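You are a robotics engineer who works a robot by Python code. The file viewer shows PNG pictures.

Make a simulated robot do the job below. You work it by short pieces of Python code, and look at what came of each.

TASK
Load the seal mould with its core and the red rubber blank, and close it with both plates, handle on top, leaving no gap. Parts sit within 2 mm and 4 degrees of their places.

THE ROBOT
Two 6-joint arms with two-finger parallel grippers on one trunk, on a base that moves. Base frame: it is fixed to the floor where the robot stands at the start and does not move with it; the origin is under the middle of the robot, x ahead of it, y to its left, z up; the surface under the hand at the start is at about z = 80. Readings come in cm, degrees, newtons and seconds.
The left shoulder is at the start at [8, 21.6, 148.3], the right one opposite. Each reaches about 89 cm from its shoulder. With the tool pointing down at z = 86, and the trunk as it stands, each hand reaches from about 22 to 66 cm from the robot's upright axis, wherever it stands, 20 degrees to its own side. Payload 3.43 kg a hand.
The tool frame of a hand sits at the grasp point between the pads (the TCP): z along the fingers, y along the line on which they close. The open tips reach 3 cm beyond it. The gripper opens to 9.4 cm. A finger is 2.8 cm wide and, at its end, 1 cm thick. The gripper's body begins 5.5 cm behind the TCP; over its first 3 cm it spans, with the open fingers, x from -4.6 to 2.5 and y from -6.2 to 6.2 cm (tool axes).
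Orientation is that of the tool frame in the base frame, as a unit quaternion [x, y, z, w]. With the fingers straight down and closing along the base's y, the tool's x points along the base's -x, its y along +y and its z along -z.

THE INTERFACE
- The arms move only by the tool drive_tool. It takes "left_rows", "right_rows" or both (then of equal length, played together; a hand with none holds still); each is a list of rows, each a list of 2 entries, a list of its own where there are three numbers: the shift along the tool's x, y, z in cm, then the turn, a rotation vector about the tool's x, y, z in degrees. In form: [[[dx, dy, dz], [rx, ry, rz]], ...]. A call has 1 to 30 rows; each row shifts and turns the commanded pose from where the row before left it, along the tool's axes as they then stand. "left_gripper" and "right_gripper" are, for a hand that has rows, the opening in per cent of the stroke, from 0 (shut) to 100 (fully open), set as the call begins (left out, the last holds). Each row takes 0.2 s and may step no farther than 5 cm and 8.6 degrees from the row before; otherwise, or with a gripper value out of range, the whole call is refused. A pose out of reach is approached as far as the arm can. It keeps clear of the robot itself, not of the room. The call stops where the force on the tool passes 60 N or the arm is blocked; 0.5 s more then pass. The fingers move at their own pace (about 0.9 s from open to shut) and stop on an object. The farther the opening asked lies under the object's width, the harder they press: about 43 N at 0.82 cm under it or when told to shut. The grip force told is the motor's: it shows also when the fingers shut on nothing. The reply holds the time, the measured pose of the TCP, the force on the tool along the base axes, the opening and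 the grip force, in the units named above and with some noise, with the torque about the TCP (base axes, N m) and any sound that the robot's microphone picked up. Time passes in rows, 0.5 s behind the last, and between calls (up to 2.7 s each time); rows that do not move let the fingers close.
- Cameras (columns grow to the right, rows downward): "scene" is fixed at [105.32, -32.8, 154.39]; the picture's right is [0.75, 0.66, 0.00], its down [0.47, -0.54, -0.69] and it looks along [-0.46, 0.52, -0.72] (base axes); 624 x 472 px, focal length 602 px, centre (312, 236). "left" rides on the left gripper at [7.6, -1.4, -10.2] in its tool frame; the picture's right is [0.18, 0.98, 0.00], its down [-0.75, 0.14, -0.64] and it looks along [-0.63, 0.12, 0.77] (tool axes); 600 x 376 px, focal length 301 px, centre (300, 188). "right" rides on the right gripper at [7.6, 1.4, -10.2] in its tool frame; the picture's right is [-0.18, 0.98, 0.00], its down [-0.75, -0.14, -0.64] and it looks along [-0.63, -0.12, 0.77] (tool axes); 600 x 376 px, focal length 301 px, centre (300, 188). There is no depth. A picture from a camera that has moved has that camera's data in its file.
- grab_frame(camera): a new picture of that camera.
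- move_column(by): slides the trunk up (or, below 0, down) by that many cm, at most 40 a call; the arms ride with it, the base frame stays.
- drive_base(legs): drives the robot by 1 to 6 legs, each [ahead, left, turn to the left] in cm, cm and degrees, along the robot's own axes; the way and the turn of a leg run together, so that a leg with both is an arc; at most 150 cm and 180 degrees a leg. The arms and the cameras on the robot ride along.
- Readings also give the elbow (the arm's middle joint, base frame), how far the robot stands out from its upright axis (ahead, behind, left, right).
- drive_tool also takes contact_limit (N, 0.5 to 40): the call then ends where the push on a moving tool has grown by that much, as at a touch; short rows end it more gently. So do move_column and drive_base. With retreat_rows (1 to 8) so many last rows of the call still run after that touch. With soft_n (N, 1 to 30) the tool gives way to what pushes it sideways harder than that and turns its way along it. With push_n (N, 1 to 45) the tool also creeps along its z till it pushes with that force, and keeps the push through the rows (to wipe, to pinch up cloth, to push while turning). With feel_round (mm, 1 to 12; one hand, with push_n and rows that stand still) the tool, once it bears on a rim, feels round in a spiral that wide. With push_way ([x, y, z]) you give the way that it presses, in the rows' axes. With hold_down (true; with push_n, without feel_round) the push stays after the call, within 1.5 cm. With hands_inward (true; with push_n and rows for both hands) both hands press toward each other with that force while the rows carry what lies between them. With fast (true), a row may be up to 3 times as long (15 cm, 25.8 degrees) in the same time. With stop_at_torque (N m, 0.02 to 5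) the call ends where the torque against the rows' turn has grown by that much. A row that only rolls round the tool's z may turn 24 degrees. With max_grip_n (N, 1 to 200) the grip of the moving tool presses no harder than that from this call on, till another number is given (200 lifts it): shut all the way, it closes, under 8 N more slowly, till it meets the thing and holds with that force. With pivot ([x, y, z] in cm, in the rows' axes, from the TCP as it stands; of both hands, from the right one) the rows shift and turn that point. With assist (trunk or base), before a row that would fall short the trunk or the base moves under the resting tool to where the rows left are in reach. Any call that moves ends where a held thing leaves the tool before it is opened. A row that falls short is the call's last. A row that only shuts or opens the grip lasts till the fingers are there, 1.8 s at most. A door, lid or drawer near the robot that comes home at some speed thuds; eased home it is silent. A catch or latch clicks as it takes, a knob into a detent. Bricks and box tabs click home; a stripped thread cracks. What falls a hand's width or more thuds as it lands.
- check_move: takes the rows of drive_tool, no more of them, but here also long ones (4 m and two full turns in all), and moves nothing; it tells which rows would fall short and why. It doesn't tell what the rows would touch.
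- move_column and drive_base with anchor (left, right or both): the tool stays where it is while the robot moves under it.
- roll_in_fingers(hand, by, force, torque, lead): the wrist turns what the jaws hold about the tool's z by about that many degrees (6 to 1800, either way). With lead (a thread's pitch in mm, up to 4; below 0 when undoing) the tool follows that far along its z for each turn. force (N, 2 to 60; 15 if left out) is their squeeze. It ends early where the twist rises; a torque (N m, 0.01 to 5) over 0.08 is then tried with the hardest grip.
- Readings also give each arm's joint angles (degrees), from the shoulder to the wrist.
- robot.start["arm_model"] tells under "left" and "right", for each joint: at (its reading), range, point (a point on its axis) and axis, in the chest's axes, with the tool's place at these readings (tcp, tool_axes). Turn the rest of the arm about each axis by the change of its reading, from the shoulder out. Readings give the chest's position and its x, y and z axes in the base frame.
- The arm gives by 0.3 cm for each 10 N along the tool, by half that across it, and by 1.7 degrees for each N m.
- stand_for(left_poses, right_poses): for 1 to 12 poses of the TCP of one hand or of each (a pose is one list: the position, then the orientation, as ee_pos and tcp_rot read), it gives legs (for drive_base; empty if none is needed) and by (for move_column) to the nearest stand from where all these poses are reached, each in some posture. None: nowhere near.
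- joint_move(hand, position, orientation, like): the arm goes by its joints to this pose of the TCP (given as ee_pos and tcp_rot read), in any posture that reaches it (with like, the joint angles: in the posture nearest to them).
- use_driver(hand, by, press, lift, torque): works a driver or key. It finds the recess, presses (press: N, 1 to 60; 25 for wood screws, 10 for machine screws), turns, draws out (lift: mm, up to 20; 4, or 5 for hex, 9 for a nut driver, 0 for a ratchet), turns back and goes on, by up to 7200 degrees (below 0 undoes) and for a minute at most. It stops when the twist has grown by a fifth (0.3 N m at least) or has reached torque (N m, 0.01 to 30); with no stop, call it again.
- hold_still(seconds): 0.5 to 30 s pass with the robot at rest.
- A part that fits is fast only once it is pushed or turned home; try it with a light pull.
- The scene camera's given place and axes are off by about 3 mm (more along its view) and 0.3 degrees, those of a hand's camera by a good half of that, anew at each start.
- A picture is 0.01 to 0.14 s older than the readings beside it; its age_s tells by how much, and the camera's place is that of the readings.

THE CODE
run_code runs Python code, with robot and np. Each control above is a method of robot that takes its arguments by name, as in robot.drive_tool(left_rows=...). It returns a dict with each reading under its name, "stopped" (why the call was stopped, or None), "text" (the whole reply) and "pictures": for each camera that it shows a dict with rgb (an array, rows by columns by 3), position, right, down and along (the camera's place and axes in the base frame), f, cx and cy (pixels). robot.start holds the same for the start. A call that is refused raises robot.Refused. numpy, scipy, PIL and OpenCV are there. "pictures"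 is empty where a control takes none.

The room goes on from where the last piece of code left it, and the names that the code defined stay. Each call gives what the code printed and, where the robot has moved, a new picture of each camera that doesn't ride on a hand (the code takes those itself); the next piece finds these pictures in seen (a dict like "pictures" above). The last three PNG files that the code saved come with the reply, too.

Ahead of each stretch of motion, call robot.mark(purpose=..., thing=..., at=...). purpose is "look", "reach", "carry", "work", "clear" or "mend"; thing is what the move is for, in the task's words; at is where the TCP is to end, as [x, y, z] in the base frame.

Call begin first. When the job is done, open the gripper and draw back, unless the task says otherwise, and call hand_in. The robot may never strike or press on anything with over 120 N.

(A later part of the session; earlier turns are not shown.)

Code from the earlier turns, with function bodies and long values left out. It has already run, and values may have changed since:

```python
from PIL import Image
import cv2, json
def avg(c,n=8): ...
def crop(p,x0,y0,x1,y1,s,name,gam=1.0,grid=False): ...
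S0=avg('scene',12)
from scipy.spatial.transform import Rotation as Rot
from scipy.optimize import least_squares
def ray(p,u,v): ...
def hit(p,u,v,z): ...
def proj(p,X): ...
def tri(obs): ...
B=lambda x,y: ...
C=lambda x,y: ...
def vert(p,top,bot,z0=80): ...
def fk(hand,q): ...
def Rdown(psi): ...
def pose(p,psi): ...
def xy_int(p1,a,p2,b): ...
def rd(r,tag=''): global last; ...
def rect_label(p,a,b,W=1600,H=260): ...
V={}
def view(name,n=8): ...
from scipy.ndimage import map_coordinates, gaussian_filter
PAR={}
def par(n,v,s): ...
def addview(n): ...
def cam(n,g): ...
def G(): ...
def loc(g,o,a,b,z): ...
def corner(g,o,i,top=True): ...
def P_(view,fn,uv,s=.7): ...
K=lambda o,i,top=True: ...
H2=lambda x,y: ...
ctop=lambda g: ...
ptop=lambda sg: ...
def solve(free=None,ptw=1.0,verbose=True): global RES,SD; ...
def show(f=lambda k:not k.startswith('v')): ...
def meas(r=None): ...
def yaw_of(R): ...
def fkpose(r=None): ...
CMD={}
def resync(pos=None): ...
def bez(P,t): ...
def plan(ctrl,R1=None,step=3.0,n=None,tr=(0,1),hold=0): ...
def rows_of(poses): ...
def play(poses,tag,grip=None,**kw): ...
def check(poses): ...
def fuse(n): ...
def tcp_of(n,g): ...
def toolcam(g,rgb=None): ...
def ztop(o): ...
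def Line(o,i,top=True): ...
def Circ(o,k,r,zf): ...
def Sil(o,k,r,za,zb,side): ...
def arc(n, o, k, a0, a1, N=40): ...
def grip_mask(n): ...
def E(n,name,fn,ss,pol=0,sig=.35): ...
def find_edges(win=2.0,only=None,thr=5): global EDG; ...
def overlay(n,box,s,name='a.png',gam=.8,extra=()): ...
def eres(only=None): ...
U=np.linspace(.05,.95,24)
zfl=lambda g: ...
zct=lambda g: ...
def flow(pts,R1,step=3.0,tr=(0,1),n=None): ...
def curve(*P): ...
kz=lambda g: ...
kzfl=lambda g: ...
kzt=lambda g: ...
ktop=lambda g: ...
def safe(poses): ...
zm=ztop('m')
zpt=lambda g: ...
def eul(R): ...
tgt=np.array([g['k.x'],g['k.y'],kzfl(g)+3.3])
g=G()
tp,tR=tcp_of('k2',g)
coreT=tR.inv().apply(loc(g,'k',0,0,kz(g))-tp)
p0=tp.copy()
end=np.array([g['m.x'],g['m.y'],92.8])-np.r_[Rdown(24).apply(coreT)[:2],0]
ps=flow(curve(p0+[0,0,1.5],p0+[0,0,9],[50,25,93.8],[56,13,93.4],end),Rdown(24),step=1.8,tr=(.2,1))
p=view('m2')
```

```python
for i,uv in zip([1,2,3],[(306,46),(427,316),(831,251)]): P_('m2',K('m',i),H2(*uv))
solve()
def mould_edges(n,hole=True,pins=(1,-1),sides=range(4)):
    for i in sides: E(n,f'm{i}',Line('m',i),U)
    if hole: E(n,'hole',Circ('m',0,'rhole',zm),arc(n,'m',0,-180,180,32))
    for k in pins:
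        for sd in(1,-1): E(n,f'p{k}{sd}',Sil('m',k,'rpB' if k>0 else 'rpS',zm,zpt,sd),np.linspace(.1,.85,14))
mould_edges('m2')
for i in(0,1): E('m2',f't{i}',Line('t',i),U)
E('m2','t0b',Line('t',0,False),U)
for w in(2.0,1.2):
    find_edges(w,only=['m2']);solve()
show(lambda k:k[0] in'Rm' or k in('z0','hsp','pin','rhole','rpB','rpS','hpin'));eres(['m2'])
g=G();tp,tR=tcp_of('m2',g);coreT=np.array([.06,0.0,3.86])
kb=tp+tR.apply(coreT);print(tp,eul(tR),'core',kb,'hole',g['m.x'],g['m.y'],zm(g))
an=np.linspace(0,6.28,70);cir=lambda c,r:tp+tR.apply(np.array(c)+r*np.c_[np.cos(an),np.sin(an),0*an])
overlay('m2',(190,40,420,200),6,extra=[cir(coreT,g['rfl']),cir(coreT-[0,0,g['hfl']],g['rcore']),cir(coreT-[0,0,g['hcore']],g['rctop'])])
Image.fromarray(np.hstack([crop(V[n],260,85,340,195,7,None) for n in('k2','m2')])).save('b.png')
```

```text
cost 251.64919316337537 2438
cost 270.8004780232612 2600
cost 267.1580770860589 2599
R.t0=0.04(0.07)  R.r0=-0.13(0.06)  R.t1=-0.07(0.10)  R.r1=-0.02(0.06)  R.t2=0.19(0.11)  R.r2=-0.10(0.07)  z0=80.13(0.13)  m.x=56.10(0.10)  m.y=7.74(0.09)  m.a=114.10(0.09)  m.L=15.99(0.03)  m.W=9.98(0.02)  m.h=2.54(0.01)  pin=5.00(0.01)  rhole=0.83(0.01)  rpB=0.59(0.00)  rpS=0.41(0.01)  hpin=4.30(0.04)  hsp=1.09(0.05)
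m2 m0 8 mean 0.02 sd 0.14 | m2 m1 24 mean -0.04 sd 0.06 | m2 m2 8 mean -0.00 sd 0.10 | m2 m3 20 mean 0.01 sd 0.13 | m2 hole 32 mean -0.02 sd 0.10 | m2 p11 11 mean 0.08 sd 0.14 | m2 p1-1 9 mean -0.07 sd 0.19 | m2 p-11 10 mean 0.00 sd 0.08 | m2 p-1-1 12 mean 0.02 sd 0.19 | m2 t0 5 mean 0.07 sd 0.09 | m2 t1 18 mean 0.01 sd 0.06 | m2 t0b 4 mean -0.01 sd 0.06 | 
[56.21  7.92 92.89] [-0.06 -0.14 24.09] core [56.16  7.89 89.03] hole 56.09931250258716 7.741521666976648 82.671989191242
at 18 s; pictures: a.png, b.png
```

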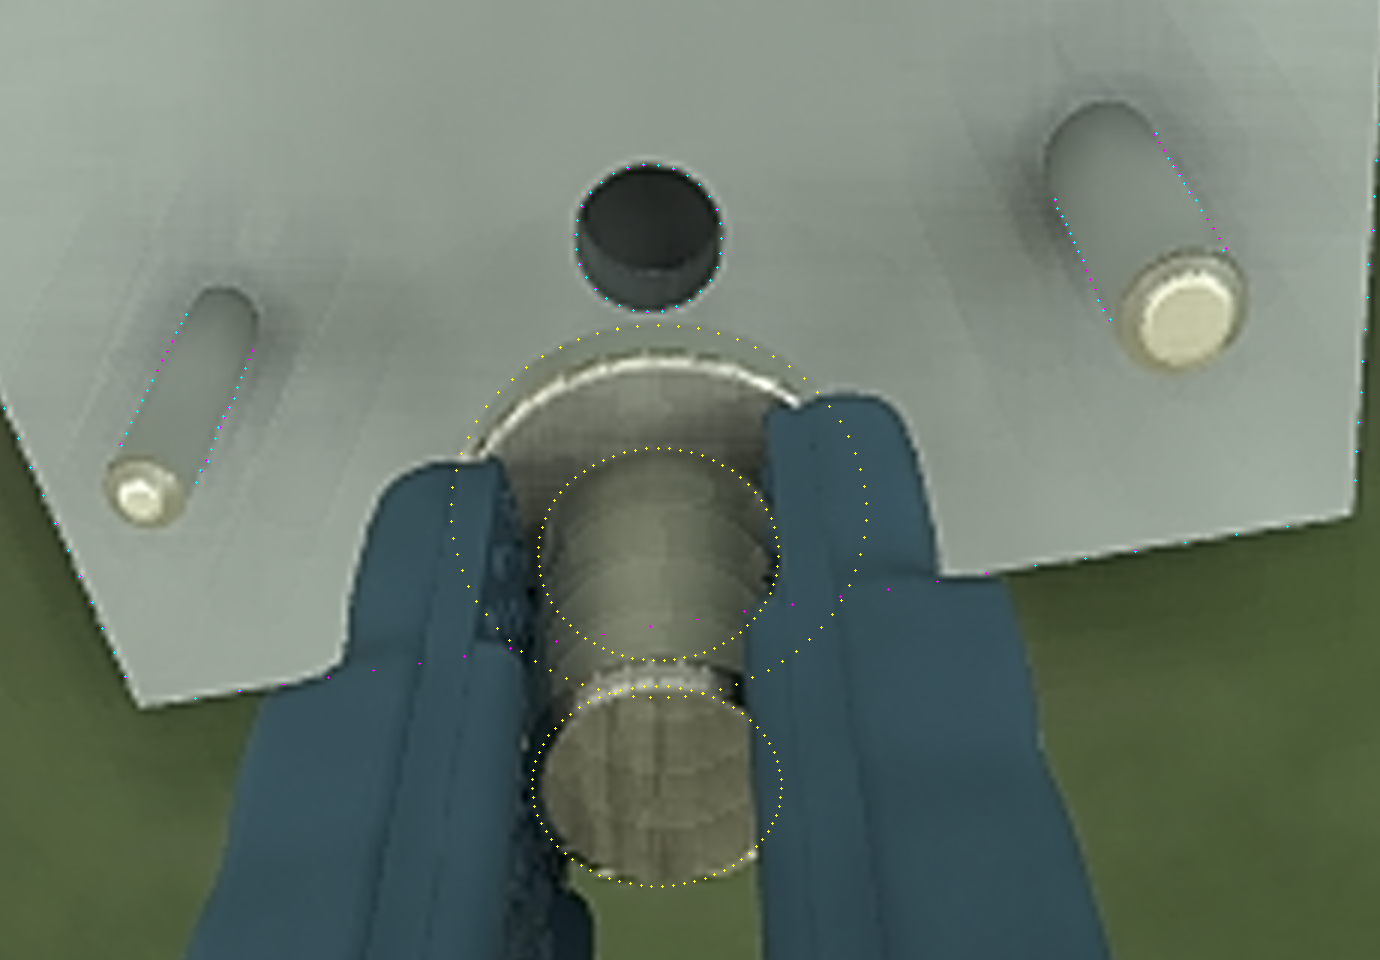

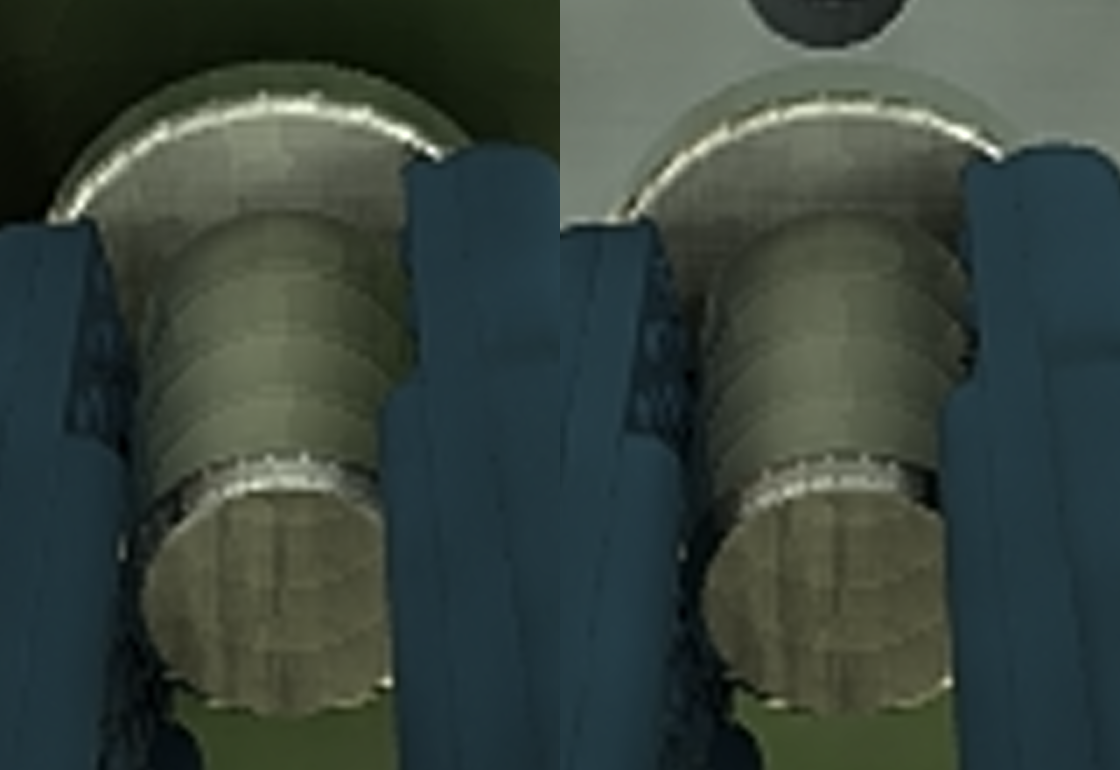

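```python
CMD['p']=tp;CMD['R']=tR
Rt=Rdown(24);tgt=np.array([g['m.x'],g['m.y'],zm(g)+g['hsp']+.45])-Rt.apply(coreT)
robot.mark(purpose='carry',thing='core',at=[tgt[0],tgt[1],86.5])
r=play(safe(plan([[tgt[0],tgt[1],91.5],tgt],Rt,step=1.0)),'lower')
def newview(n,pre=None):
    p=view(n);p['cam']='R';addview(n);fuse(n);return p
def fitview(n,wins=(3.5,2.0,1.2),full=False):
    for w in wins:
        find_edges(w,only=[n]);solve(free=lambda k:k.startswith(f'v{n}.'),verbose=False)
    find_edges(1.2,only=[n]);solve();eres([n]);g=G();return (g,)+tcp_of(n,g)
newview('m3');mould_edges('m3',hole=False)
g,tp,tR=fitview('m3')
kb=tp+tR.apply(coreT+[0,0,g['hsp']]);print(tp,eul(tR),'spigot',kb,'hole',g['m.x'],g['m.y'],zm(g))
overlay('m3',(170,40,450,210),5)
```

```text
lower | stop: None | t 19.8 pos [56.06, 7.75, 88.06] eul [-0.14 -0.09 24.13] F [-0.3, -0.6, -2.2] T [0.02, -0.01, -0.01] w 1.9 g 43.0 q [28.9, -14.8, 0.0, 117.3, -0.1, -102.4, 11.5] chest [11.96, -5.47, 141.17]
   cmd [56.15  7.77 88.07] 24.0 fk [56.12  7.68 87.95]
    ["right joints allow a turn about the tool's z of: [160.0, -180.0]"]
m3 cam-vs-tcp [  7.55   1.49 -10.15]
cost 274.7919647135271 2708
m3 m0 16 mean 0.02 sd 0.14 | m3 m1 24 mean -0.04 sd 0.10 | m3 m2 9 mean 0.00 sd 0.08 | m3 m3 22 mean 0.05 sd 0.11 | m3 p11 11 mean 0.06 sd 0.11 | m3 p1-1 10 mean -0.00 sd 0.13 | m3 p-11 11 mean 0.02 sd 0.13 | 
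[56.06  7.78 88.01] [-0.07 -0.16 24.08] spigot [56.02  7.75 83.06] hole 56.10074717998061 7.749459728427363 82.67110151659081
at 20 s; pictures: scene, r.png, a.png
```

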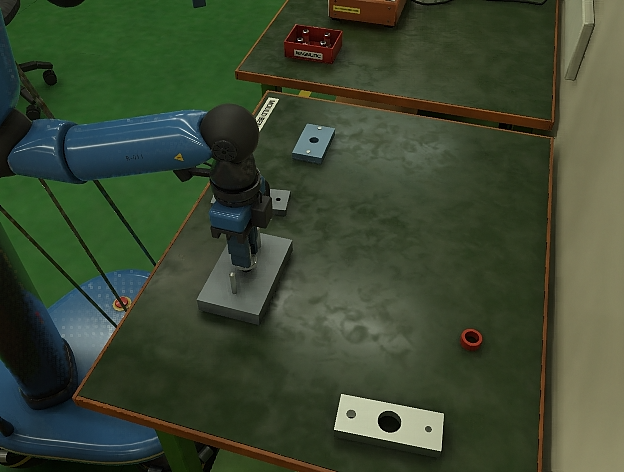

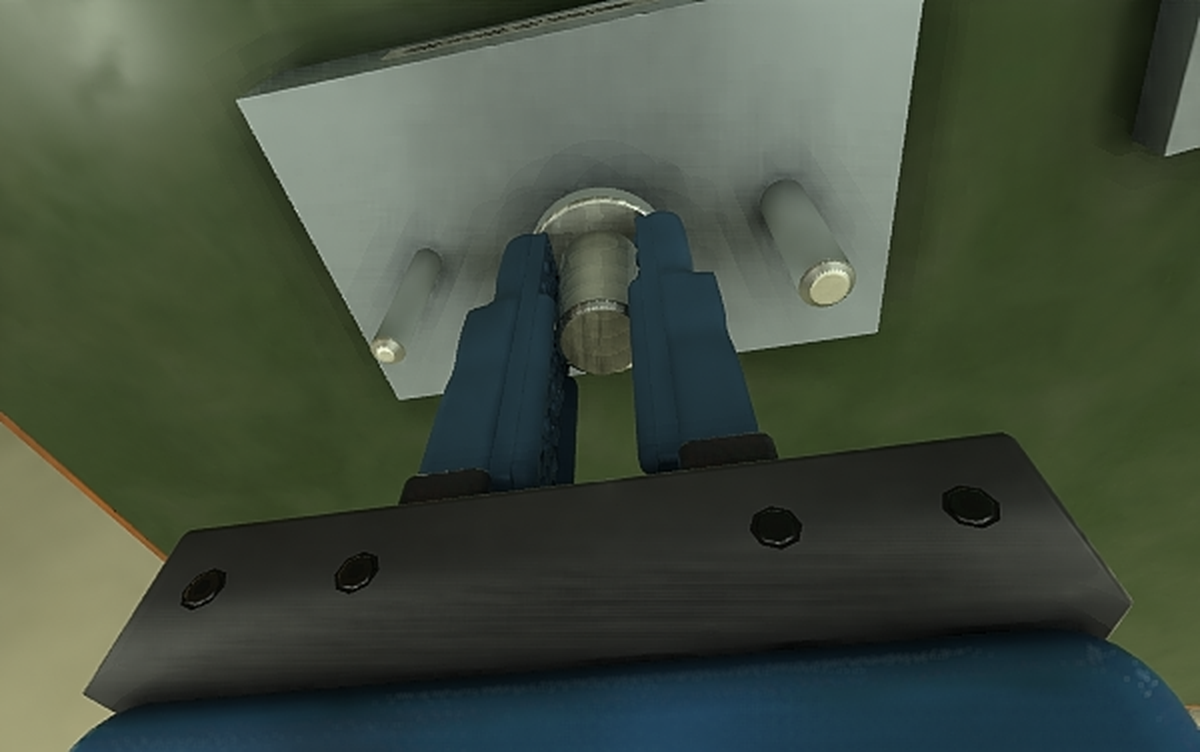

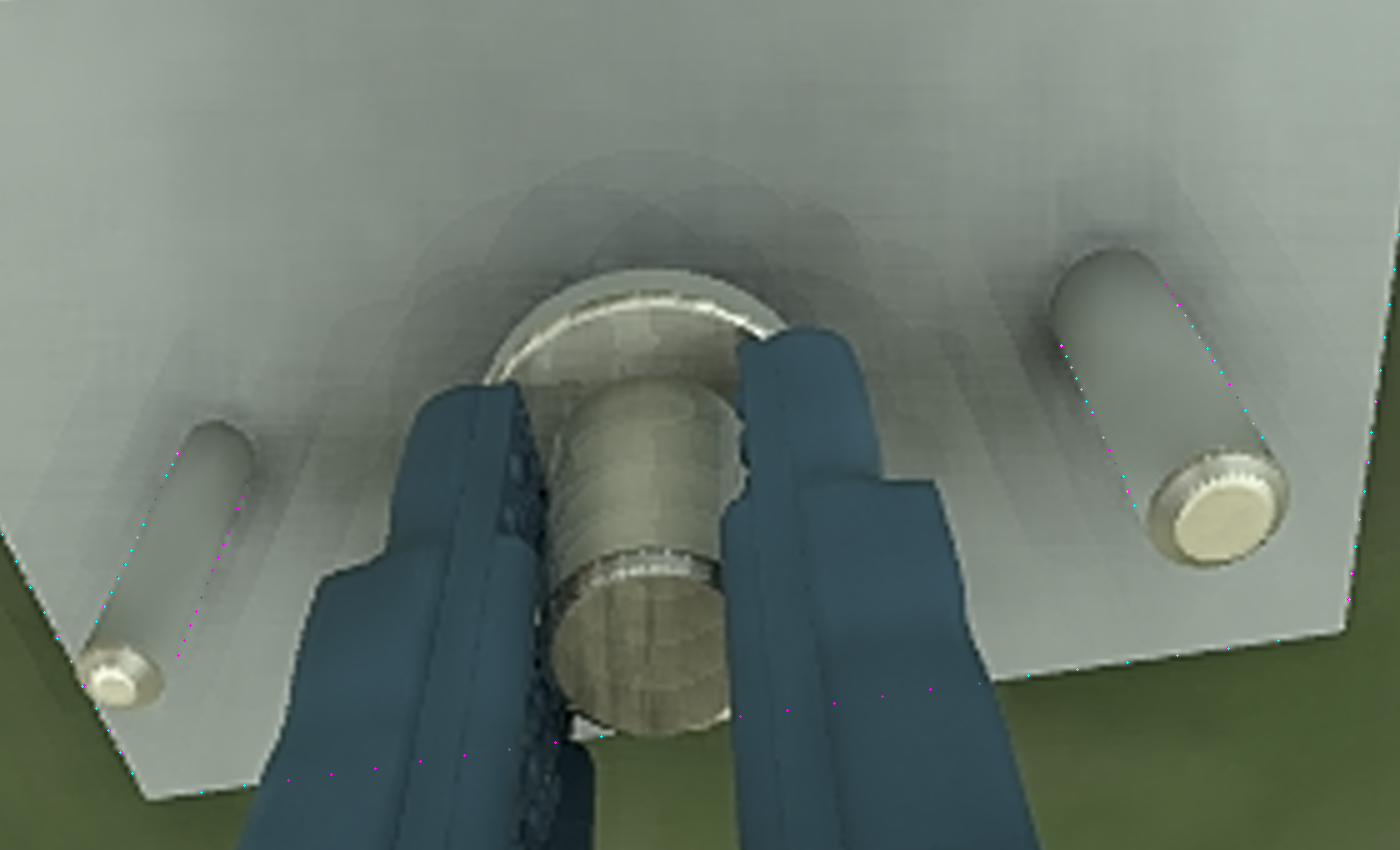

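```python
CMD['p']=tp
xy=tp[:2]+np.array([g['m.x'],g['m.y']])-kb[:2]
ps=[(np.r_[xy,z],CMD['R']) for z in [87.85,87.6,87.35,87.1,86.85,86.6,86.4,86.25]]
robot.mark(purpose='carry',thing='core',at=[xy[0],xy[1],86.5])
r=play(safe(ps),'insert',contact_limit=10)
newview('m4');mould_edges('m4',hole=False)
g,tp,tR=fitview('m4')
kb=tp+tR.apply(coreT);print(tp,eul(tR),'flange',kb,'hole',g['m.x'],g['m.y'],zm(g))
Image.fromarray(np.hstack([crop(V[n],260,85,340,195,7,None) for n in('m3','m4')])).save('b.png')
```

```text
insert | stop: None | t 21.8 pos [56.1, 7.74, 86.45] eul [ 0.14  0.09 23.77] F [1.4, 0.0, 6.8] T [0.01, 0.09, 0.01] w 1.9 g 43.2 q [29.4, -14.9, 0.0, 114.7, 0.2, -99.8, 11.4] chest [11.92, -5.47, 141.18]
   cmd [56.14  7.77 86.25] 24.0 fk [56.18  7.59 86.49]
    ["right joints allow a turn about the tool's z of: [160.0, -180.0]"]
m4 cam-vs-tcp [  7.64   1.5  -10.18]
cost 291.46391705647136 2811
m4 m0 18 mean -0.02 sd 0.17 | m4 m1 21 mean 0.01 sd 0.07 | m4 m2 10 mean -0.02 sd 0.13 | m4 m3 23 mean 0.06 sd 0.10 | m4 p11 8 mean 0.05 sd 0.12 | m4 p1-1 4 mean 0.01 sd 0.07 | m4 p-11 9 mean 0.05 sd 0.10 | m4 p-1-1 4 mean -0.03 sd 0.29 | 
[56.14  7.72 86.54] [ 0.2  -0.01 23.76] flange [56.08  7.71 82.68] hole 56.096210337779574 7.761199568590132 82.66552458313062
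at 22 s; pictures: scene, r.png, b.png
```

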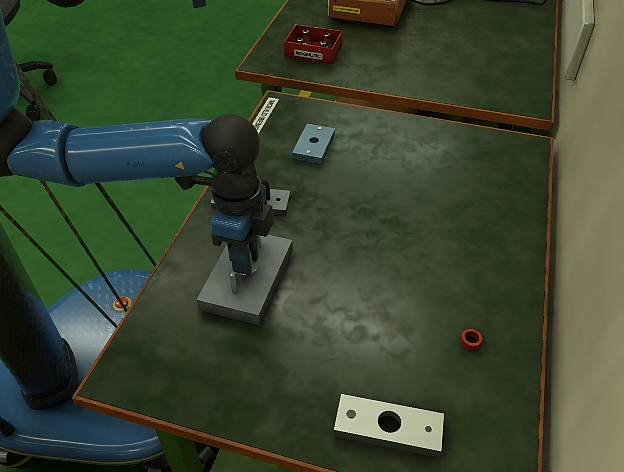

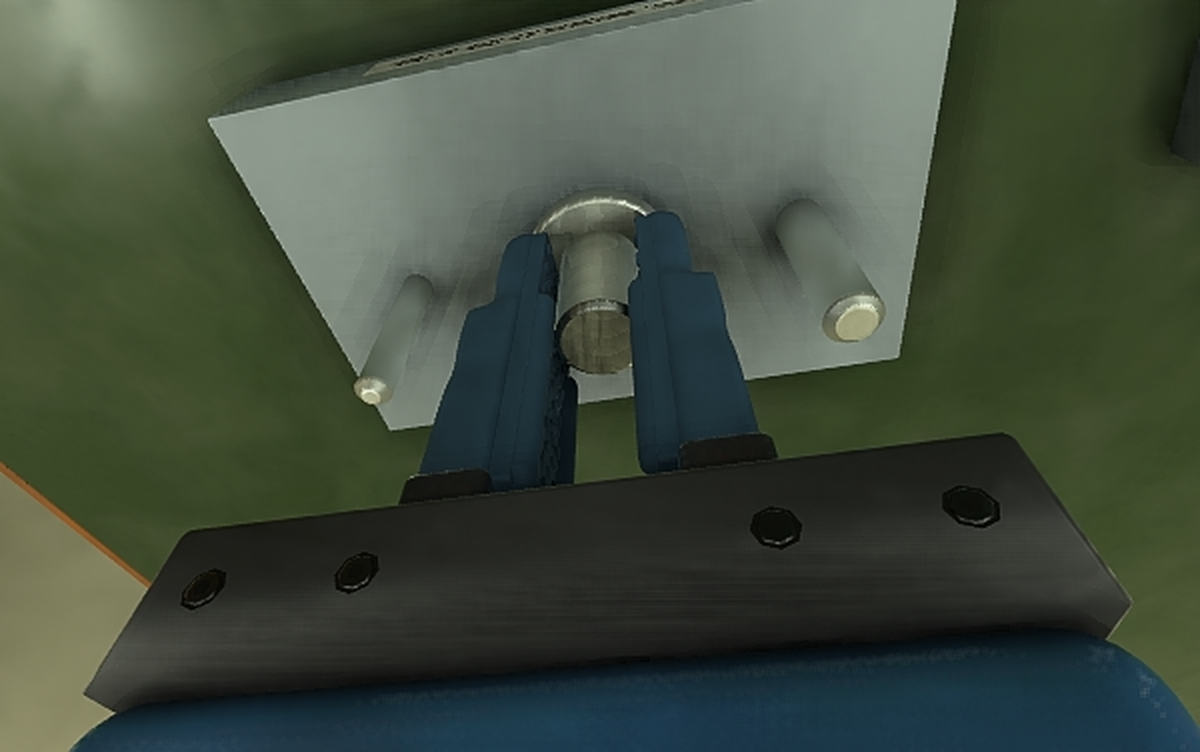

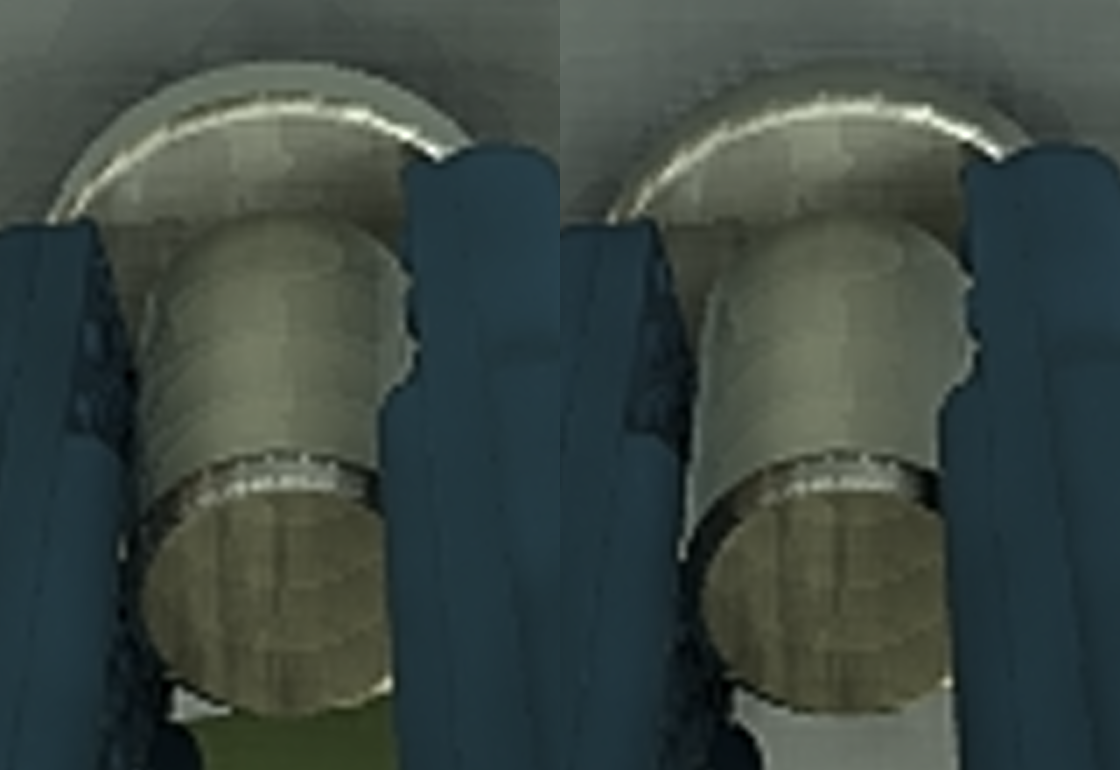

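```python
zb=lambda g:g['z0']+g['bh']
X=hit(cam('S0',g),*C(1062,190),81.35);PAR['b.x'][0],PAR['b.y'][0]=X[:2];PAR['bri'][0]=1.0
E('S0','bi',Circ('b',0,'bri',zb),arc('S0','b',0,-180,180,24))
E('S0','bo',Circ('b',0,'bro',zb),arc('S0','b',0,80,280,20))
E('S0','bb',Circ('b',0,'bro',lambda g:g['z0']),arc('S0','b',0,-75,75,16))
for w in(2.0,1.2):
    find_edges(w,only=['S0']);solve()
show(lambda k:k[0] in'bc');overlay('S0',(450,320,495,358),20)
g=G();CMD['p']=tp+[0,0,-.27];CMD['R']=tR
p0=CMD['p'].copy()
robot.mark(purpose='clear',thing='core',at=[p0[0],p0[1],92])
end=np.array([g['b.x'],g['b.y'],94.3])
up=flow(curve(p0+[0,0,3],p0+[0,0,8.5],[60,9,93.2],[75,15,94],end),Rdown(27),step=2.9,tr=(.3,1))
safe(up);print(np.array([q for q,_ in up]))
r=play([(p0,CMD['R'])],'release',grip=38)
robot.mark(purpose='reach',thing='red rubber blank',at=[end[0],end[1],83.4])
r=play(up,'to blank',grip=47)
newview('b1')
```

```text
cost 295.47535212099945 2869
cost 295.54274660686104 2871
c.x=88.22(0.14)  c.y=1.74(0.12)  c.a=208.79(0.15)  c.L=13.63(0.04)  c.W=5.22(0.03)  c.h=1.89(0.05)  crB=0.61(0.02)  crS=0.42(0.02)  crC=1.51(0.02)  bro=1.45(0.02)  bri=1.01(0.02)  bh=1.35(0.08)  b.x=89.43(0.14)  b.y=20.50(0.14)
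[[56.14  7.72 87.02]
 [56.14  7.72 88.61]
 [56.34  7.79 90.91]
 [58.28  8.5  92.79]
 [61.38  9.67 93.4 ]
 [64.82 10.99 93.64]
 [68.45 12.39 93.76]
 [72.14 13.82 93.86]
 [75.77 15.23 93.95]
 [79.22 16.57 94.04]
 [82.36 17.79 94.13]
 [85.08 18.83 94.2 ]
 [87.24 19.67 94.25]
 [88.73 20.24 94.29]
 [89.43 20.5  94.3 ]]
release | stop: None | t 23.4 pos [56.12, 7.77, 86.46] eul [ 0.05  0.22 23.77] F [0.4, -0.1, 0.4] T [-0.01, -0.02, 0.04] w 3.59 g 0.1 q [29.3, -14.8, 0.0, 114.7, 0.1, -99.9, 11.5] chest [11.94, -5.47, 141.17]
   cmd [56.14  7.72 86.27] 23.76 fk [56.24  7.64 86.51]
    ['right_mean force: [-0.12, -0.16, -0.28]', "right joints allow a turn about the tool's z of: [160.0, -180.0]"]
to blank | stop: None | t 26.9 pos [89.62, 20.5, 94.19] eul [-0.08  0.14 27.18] F [-0.6, -0.5, 0.4] T [0.0, -0.02, 0.01] w 4.41 g 0.1 q [37.3, 50.2, 0.0, 35.3, -0.2, -85.7, 0.1] chest [11.96, -5.45, 141.17]
   cmd [89.43 20.5  94.3 ] 27.0 fk [89.56 20.59 94.13]
    ["right joints allow a turn about the tool's z of: [170.0, -170.0]"]
b1 cam-vs-tcp [  7.54   1.55 -10.3 ]
at 27 s; pictures: scene, a.png, r.png
```

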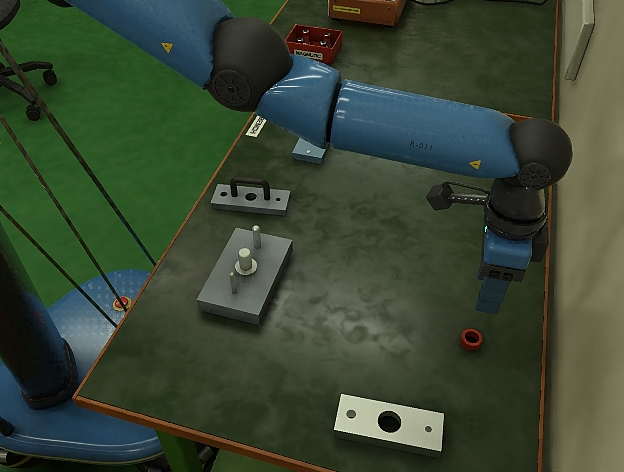

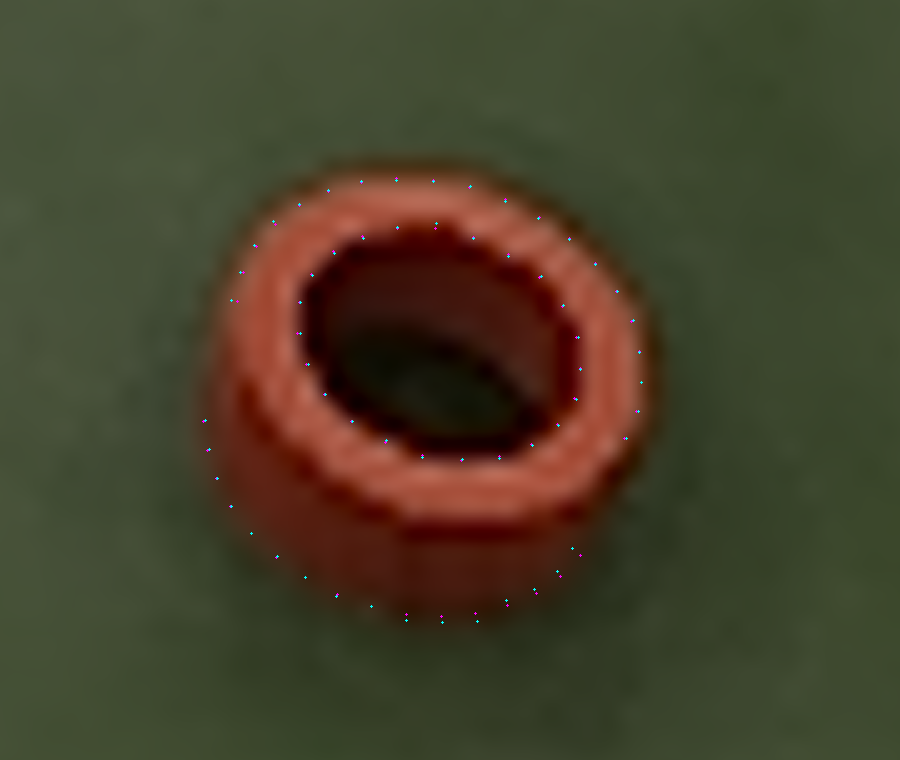

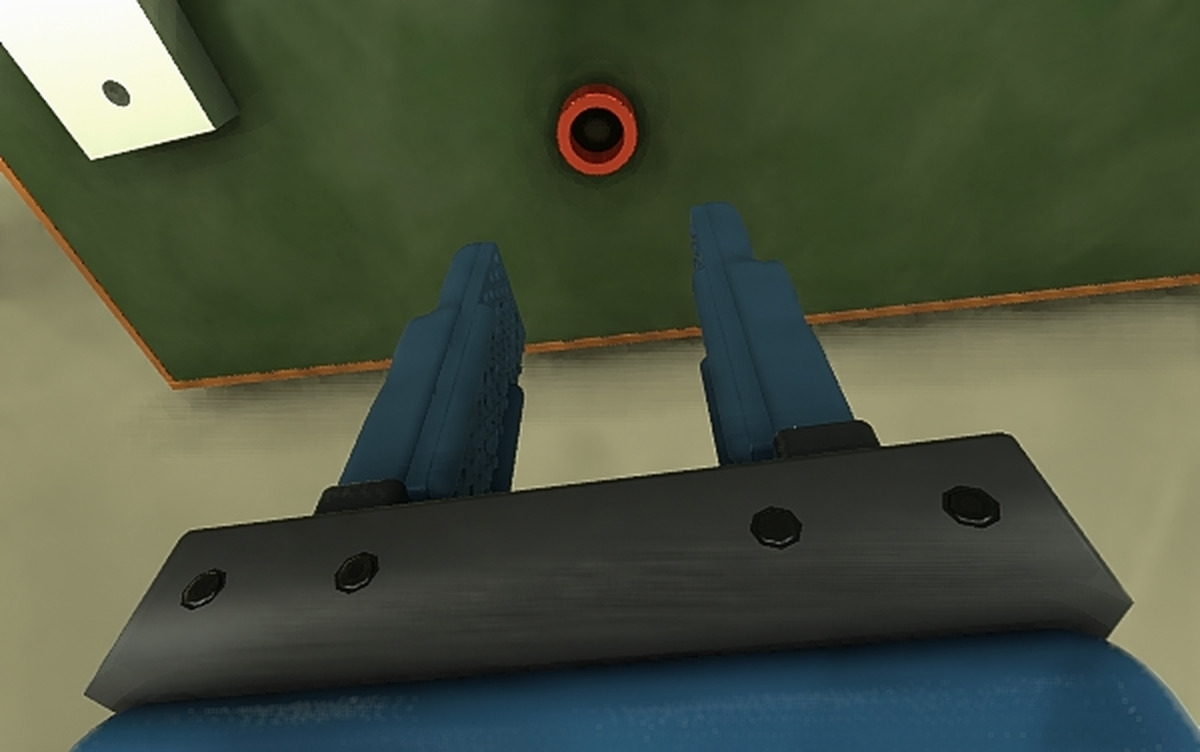

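```python
P_('b1',K('c',1),H2(91,160));P_('b1',K('c',2),H2(216,129));P_('b1',lambda g:loc(g,'b',0,0,zb(g)),H2(597,135));solve()
def blank_edges(n):
    E(n,'bi',Circ('b',0,'bri',zb),arc(n,'b',0,-180,180,32))
    E(n,'bo',Circ('b',0,'bro',zb),arc(n,'b',0,-180,180,40))
    E(n,'bb',Circ('b',0,'bro',lambda g:g['z0']),arc(n,'b',0,-50,50,14))
blank_edges('b1')
for i in(0,1,2): E('b1',f'c{i}',Line('c',i),U)
E('b1','c2b',Line('c',2,False),U);E('b1','cS',Circ('c',-1,'crS',ztop('c')),arc('b1','c',-1,-180,180,20))
g,tp,tR=fitview('b1',wins=(2,));show(lambda k:k[0] in'bc' or k=='z0');print(tp,eul(tR))
overlay('b1',(260,25,340,105),10)
print('chair',hit(S0,40,110,0))
robot.mark(purpose='reach',thing='red rubber blank',at=[g['b.x'],g['b.y'],83.4])
r=rd(robot.move_column(by=-9.3),'column')
newview('b2')
```

```text
cost 299.9622111482969 2883
cost 310.71232816736074 3032
b1 bi 32 mean -0.03 sd 0.18 | b1 bo 40 mean -0.03 sd 0.21 | b1 bb 14 mean -0.03 sd 0.04 | b1 c0 6 mean -0.01 sd 0.05 | b1 c1 24 mean 0.00 sd 0.07 | b1 c2 7 mean 0.03 sd 0.07 | b1 c2b 6 mean -0.01 sd 0.10 | b1 cS 20 mean -0.01 sd 0.08 | 
z0=80.11(0.13)  c.x=88.28(0.11)  c.y=1.60(0.10)  c.a=208.69(0.12)  c.L=13.62(0.03)  c.W=5.20(0.02)  c.h=1.95(0.02)  crB=0.61(0.02)  crS=0.42(0.01)  crC=1.51(0.02)  bro=1.46(0.01)  bri=1.02(0.01)  bh=1.34(0.04)  b.x=89.50(0.11)  b.y=20.39(0.10)
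[89.59 20.62 94.16] [-0.07  0.15 27.11]
chair [-135.09   58.14    0.  ]
column | stop: None | t 28.6 pos [89.38, 20.63, 85.1] eul [-0.11  0.03 27.18] F [-0.6, 1.0, 0.5] T [0.03, -0.01, 0.0] w 4.41 g 0.0 q [37.2, 50.0, 0.0, 35.4, -0.2, -85.5, 0.2] chest [11.87, -5.42, 132.2]
b2 cam-vs-tcp [  7.58   1.49 -10.15]
at 29 s; pictures: scene, a.png, r.png
```

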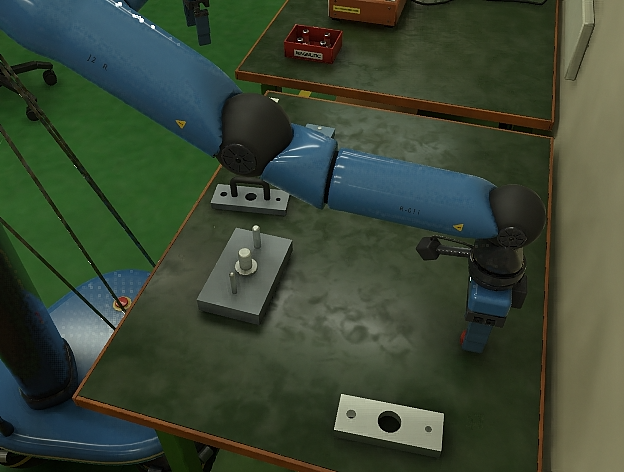

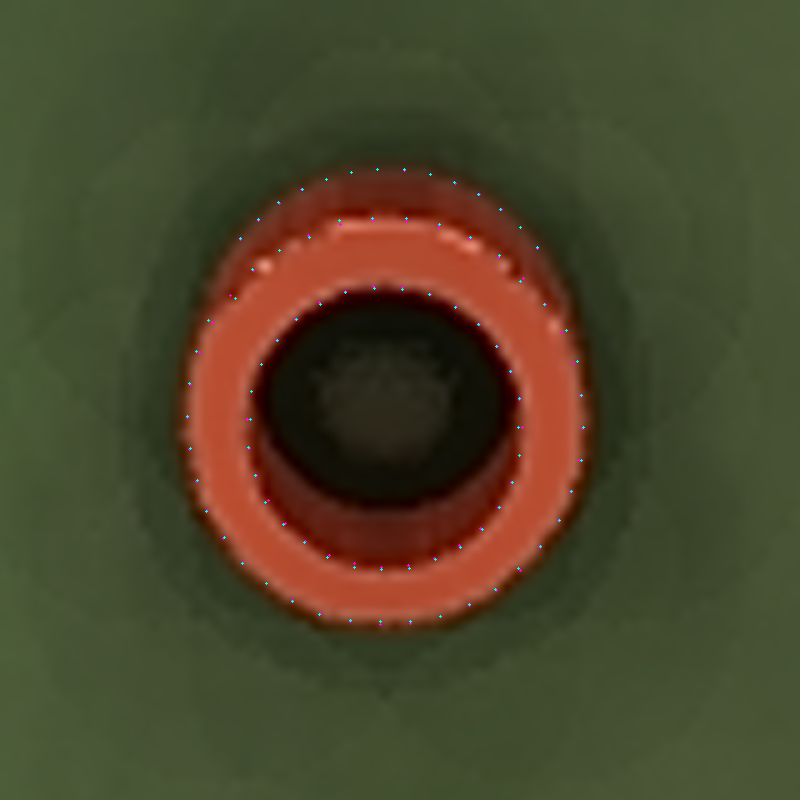

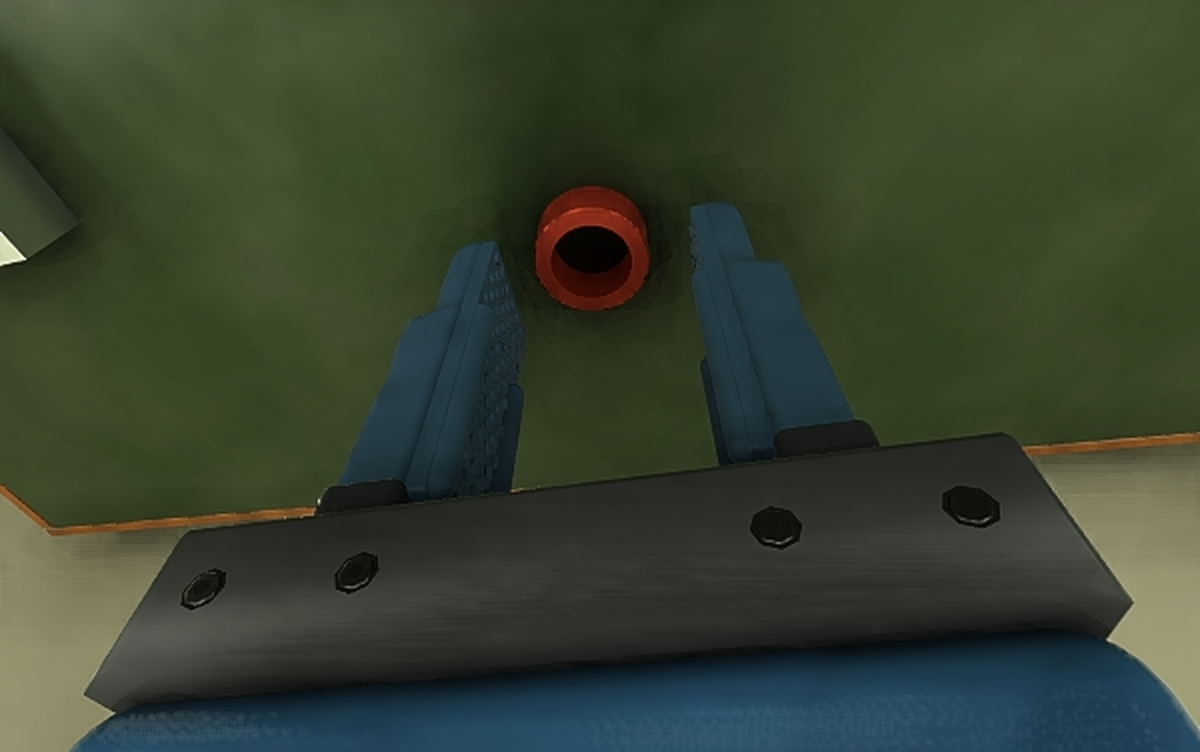

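```python
P_('b2',K('c',2),H2(26,259));P_('b2',K('c',2,0),H2(79,223));P_('b2',lambda g:loc(g,'b',0,0,zb(g)),H2(592,262));solve()
blank_edges('b2');E('b2','bo',Circ('b',0,'bro',zb),arc('b2','b',0,80,280,30))
g,tp,tR=fitview('b2',wins=(2,));show(lambda k:k[0] in'b' or k=='z0');print(tp,eul(tR),tR.inv().apply(loc(g,'b',0,0,zb(g))-tp))
overlay('b2',(255,80,340,165),10)
CMD['p']=tp;CMD['R']=tR
tgt=np.array([g['b.x'],g['b.y'],g['z0']+3.33])
r=play(safe(plan([[tgt[0],tgt[1],84.6],tgt],Rdown(27),n=3)),'down')
r=play([(CMD['p'],CMD['R'])]*2,'grip',grip=0,max_grip_n=25)
newview('b3')
```

```text
cost 314.26182207215817 3044
cost 324.1717787691695 3120
b2 bi 32 mean -0.07 sd 0.14 | b2 bo 30 mean 0.17 sd 0.25 | b2 bb 14 mean -0.01 sd 0.08 | 
z0=80.13(0.13)  bro=1.45(0.01)  bri=1.02(0.01)  bh=1.35(0.03)  b.x=89.44(0.10)  b.y=20.40(0.09)
[89.41 20.66 84.98] [-0.07  0.05 27.16] [ 0.09 -0.24  3.5 ]
down | stop: None | t 29.7 pos [89.59, 20.42, 83.34] eul [-0.08  0.14 27.18] F [1.2, -0.9, 0.3] T [0.03, -0.03, 0.01] w 4.41 g 0.0 q [37.5, 51.2, 0.0, 30.3, -0.2, -81.7, 0.0] chest [11.89, -5.34, 132.08]
   cmd [89.44 20.4  83.46] 27.0 fk [89.45 20.45 83.41]
    ["right joints allow a turn about the tool's z of: [170.0, -170.0]"]
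grip | stop: None | t 31.2 pos [89.58, 20.43, 83.38] eul [-0.08  0.14 27.18] F [0.2, -0.4, 1.7] T [0.01, -0.01, -0.02] w 2.81 g 23.4 q [37.5, 51.3, 0.0, 30.2, -0.2, -81.7, 0.0] chest [11.86, -5.35, 132.08]
   cmd [89.44 20.4  83.46] 27.0 fk [89.46 20.46 83.49]
    ['right_mean force: [0.0, 0.04, 0.39]', "right joints allow a turn about the tool's z of: [170.0, -170.0]"]
b3 cam-vs-tcp [  7.66   1.57 -10.27]
at 31 s; pictures: scene, a.png, r.png
```

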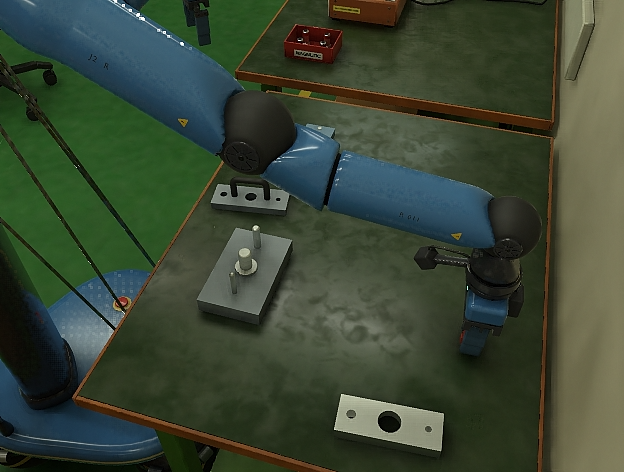

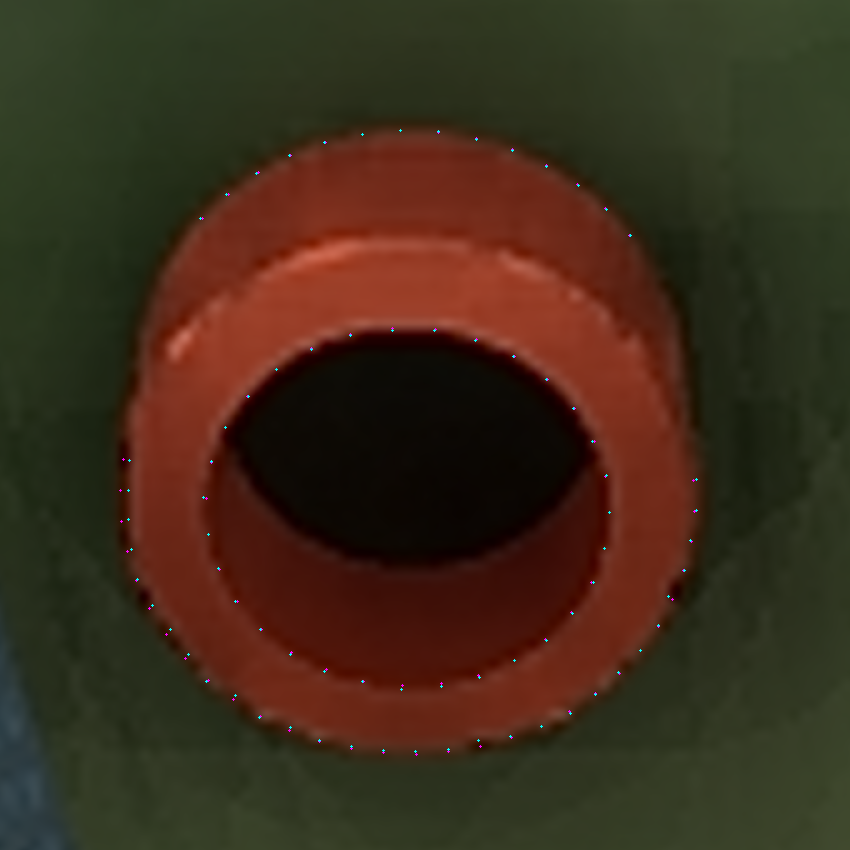

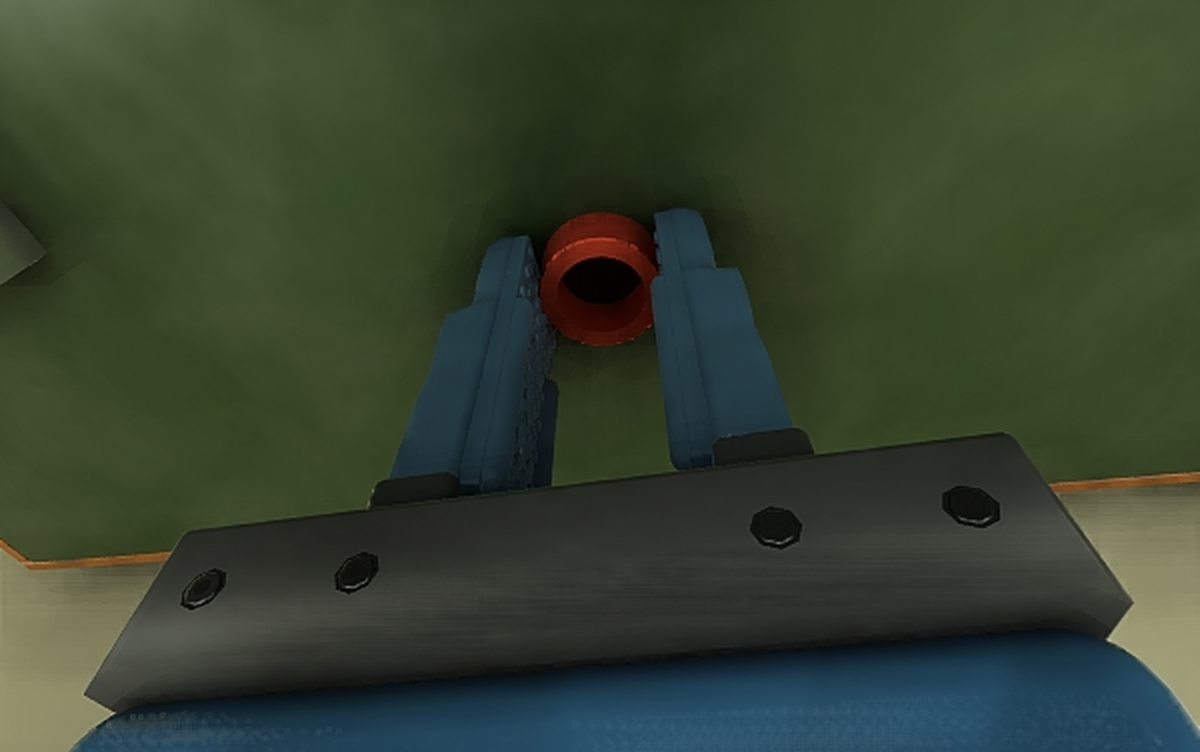

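```python
def edge_pts(rgb,uv,t,mask,win,thr=5):
    im=gaussian_filter(rgb,(.6,.6,0));H,W=mask.shape
    t=t/(np.linalg.norm(t,axis=1)[:,None]+1e-12);nr=np.c_[-t[:,1],t[:,0]]
    ok=(uv[:,0]>3)&(uv[:,0]<W-3)&(uv[:,1]>3)&(uv[:,1]<H-3);ok[ok]&=~mask[uv[ok,1].astype(int),uv[ok,0].astype(int)]
    d=np.arange(-win-.5,win+.51,.1);pr=0
    for k in(-.7,0,.7):
        Q=uv[:,None]+k*t[:,None]+d[None,:,None]*nr[:,None]-.5
        pr=pr+np.stack([map_coordinates(im[...,ch],[Q[...,1],Q[...,0]],order=3,mode='nearest') for ch in range(3)],-1)/3
    gr=np.linalg.norm(pr[:,10:]-pr[:,:-10],axis=-1)/1.732;dd=d[5:-5];j=gr.argmax(1)
    ok&=(j>0)&(j<gr.shape[1]-1)&(gr.max(1)>thr)
    w=np.clip(gr-.7*gr.max(1)[:,None],0,None)*(abs(dd[None]-dd[j][:,None])<1)
    off=(w*dd).sum(1)/np.maximum(w.sum(1),1e-9)
    return ok,uv+off[:,None]*nr,nr
def circ(c,r,a0=-180,a1=180,N=40):
    a=np.radians(np.linspace(a0,a1,N));return np.array(c)+r*np.c_[np.cos(a),np.sin(a),0*a],np.c_[-np.sin(a),np.cos(a),0*a]
def seg(a,b,N=24,s0=.04,s1=.96):
    a,b=np.array(a,float),np.array(b,float);s=np.linspace(s0,s1,N)[:,None];return a+(b-a)*s,np.tile((b-a)/np.linalg.norm(b-a),(N,1))
def fit_held(n,curves,x0,sig,wins=(3,2,1.2),box=None,s=6,name='b.png'):
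    # x = position in tool frame, rotvec (deg) in tool frame
    tc=toolcam(G());X=np.vstack([c[0] for c in curves]);T=np.vstack([c[1] for c in curves]);x=np.array(x0,float);x0=x.copy();sig=np.array(sig,float);m=grip_mask(n)
    tf=lambda x,X:Rot.from_rotvec(np.radians(x[3:])).apply(X)+x[:3]
    for w in wins:
        uv=proj(tc,tf(x,X));t=proj(tc,tf(x,X+1e-3*T))-uv
        ok,q,nr=edge_pts(V[n]['rgb'],uv,t,m,w)
        def res(x):
            e=((proj(tc,tf(x,X[ok]))-q[ok])*nr[ok]).sum(1);e=np.sign(e)*np.sqrt(.25*np.log1p(e*e/.25));return np.r_[e/.5,(x-x0)/sig]
        so=least_squares(res,x,x_scale=sig);x=so.x
    sd=np.sqrt(np.diag(np.linalg.inv(so.jac.T@so.jac)));print('held',x,'sd',sd,'rms px',(so.fun[:-6]*.5).std().round(2),ok.sum())
    if box:
        o=np.ascontiguousarray(crop(V[n],*box,s,None,.8));Tq=lambda q:tuple(int(round(v)) for v in (np.array(q)-box[:2])*s-.5)
        for p_ in proj(tc,tf(x,X)): cv2.circle(o,Tq(p_),1,(255,0,255),-1)
        for p_ in q[ok]: cv2.circle(o,Tq(p_),1,(0,255,255),-1)
        Image.fromarray(o).save(name)
    return x
g=G()
RING=[circ([0,0,-g['bh']],g['bri']),circ([0,0,-g['bh']],g['bro'],130,230,16),circ([0,0,0],g['bro'],-45,55,16),circ([0,0,0],g['bri'],140,240,12)]
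xb=fit_held('b3',RING,[.1,0,3.3,0,0,0],[.3,.3,.06,.3,.3,.01])
robot.mark(purpose='carry',thing='red rubber blank',at=[g['m.x'],g['m.y'],86.6])
r=rd(robot.move_column(by=9.0),'column')
CMD['p']=(meas()[0]+fkpose()[0])/2;p0=CMD['p'].copy()
end=np.array([g['m.x'],g['m.y'],91.3])-np.r_[Rdown(25).apply(xb[:3])[:2],0]
ps=flow(curve(p0,[78,16,93],[62,10,93],end),Rdown(25),step=2.4)
r=play(safe(ps),'to mould')
newview('m5')
```

```text
held [ 0.07  0.01  3.23  0.02 -0.25  0.  ] sd [0.02 0.01 0.03 0.27 0.24 0.01] rms px 0.25 70
column | stop: None | t 32.9 pos [89.42, 20.42, 92.22] eul [-0.08  0.14 27.18] F [-0.5, -0.3, 0.2] T [0.01, 0.02, -0.02] w 2.81 g 23.8 q [37.5, 51.1, 0.0, 30.8, -0.2, -82.1, 0.0] chest [11.94, -5.38, 140.78]
to mould | stop: None | t 36.2 pos [56.06, 7.83, 91.65] eul [-0.22  0.05 25.07] F [1.0, -0.5, -0.4] T [0.02, 0.02, -0.01] w 2.81 g 23.3 q [28.9, -13.6, 0.0, 123.6, -0.1, -110.2, 10.6] chest [11.89, -5.42, 140.78]
   cmd [56.15  7.73 91.3 ] 25.0 fk [56.02  7.71 91.59]
    ["right joints allow a turn about the tool's z of: [160.0, -180.0]"]
m5 cam-vs-tcp [  7.66   1.4  -10.27]
at 36 s; pictures: scene, r.png
```

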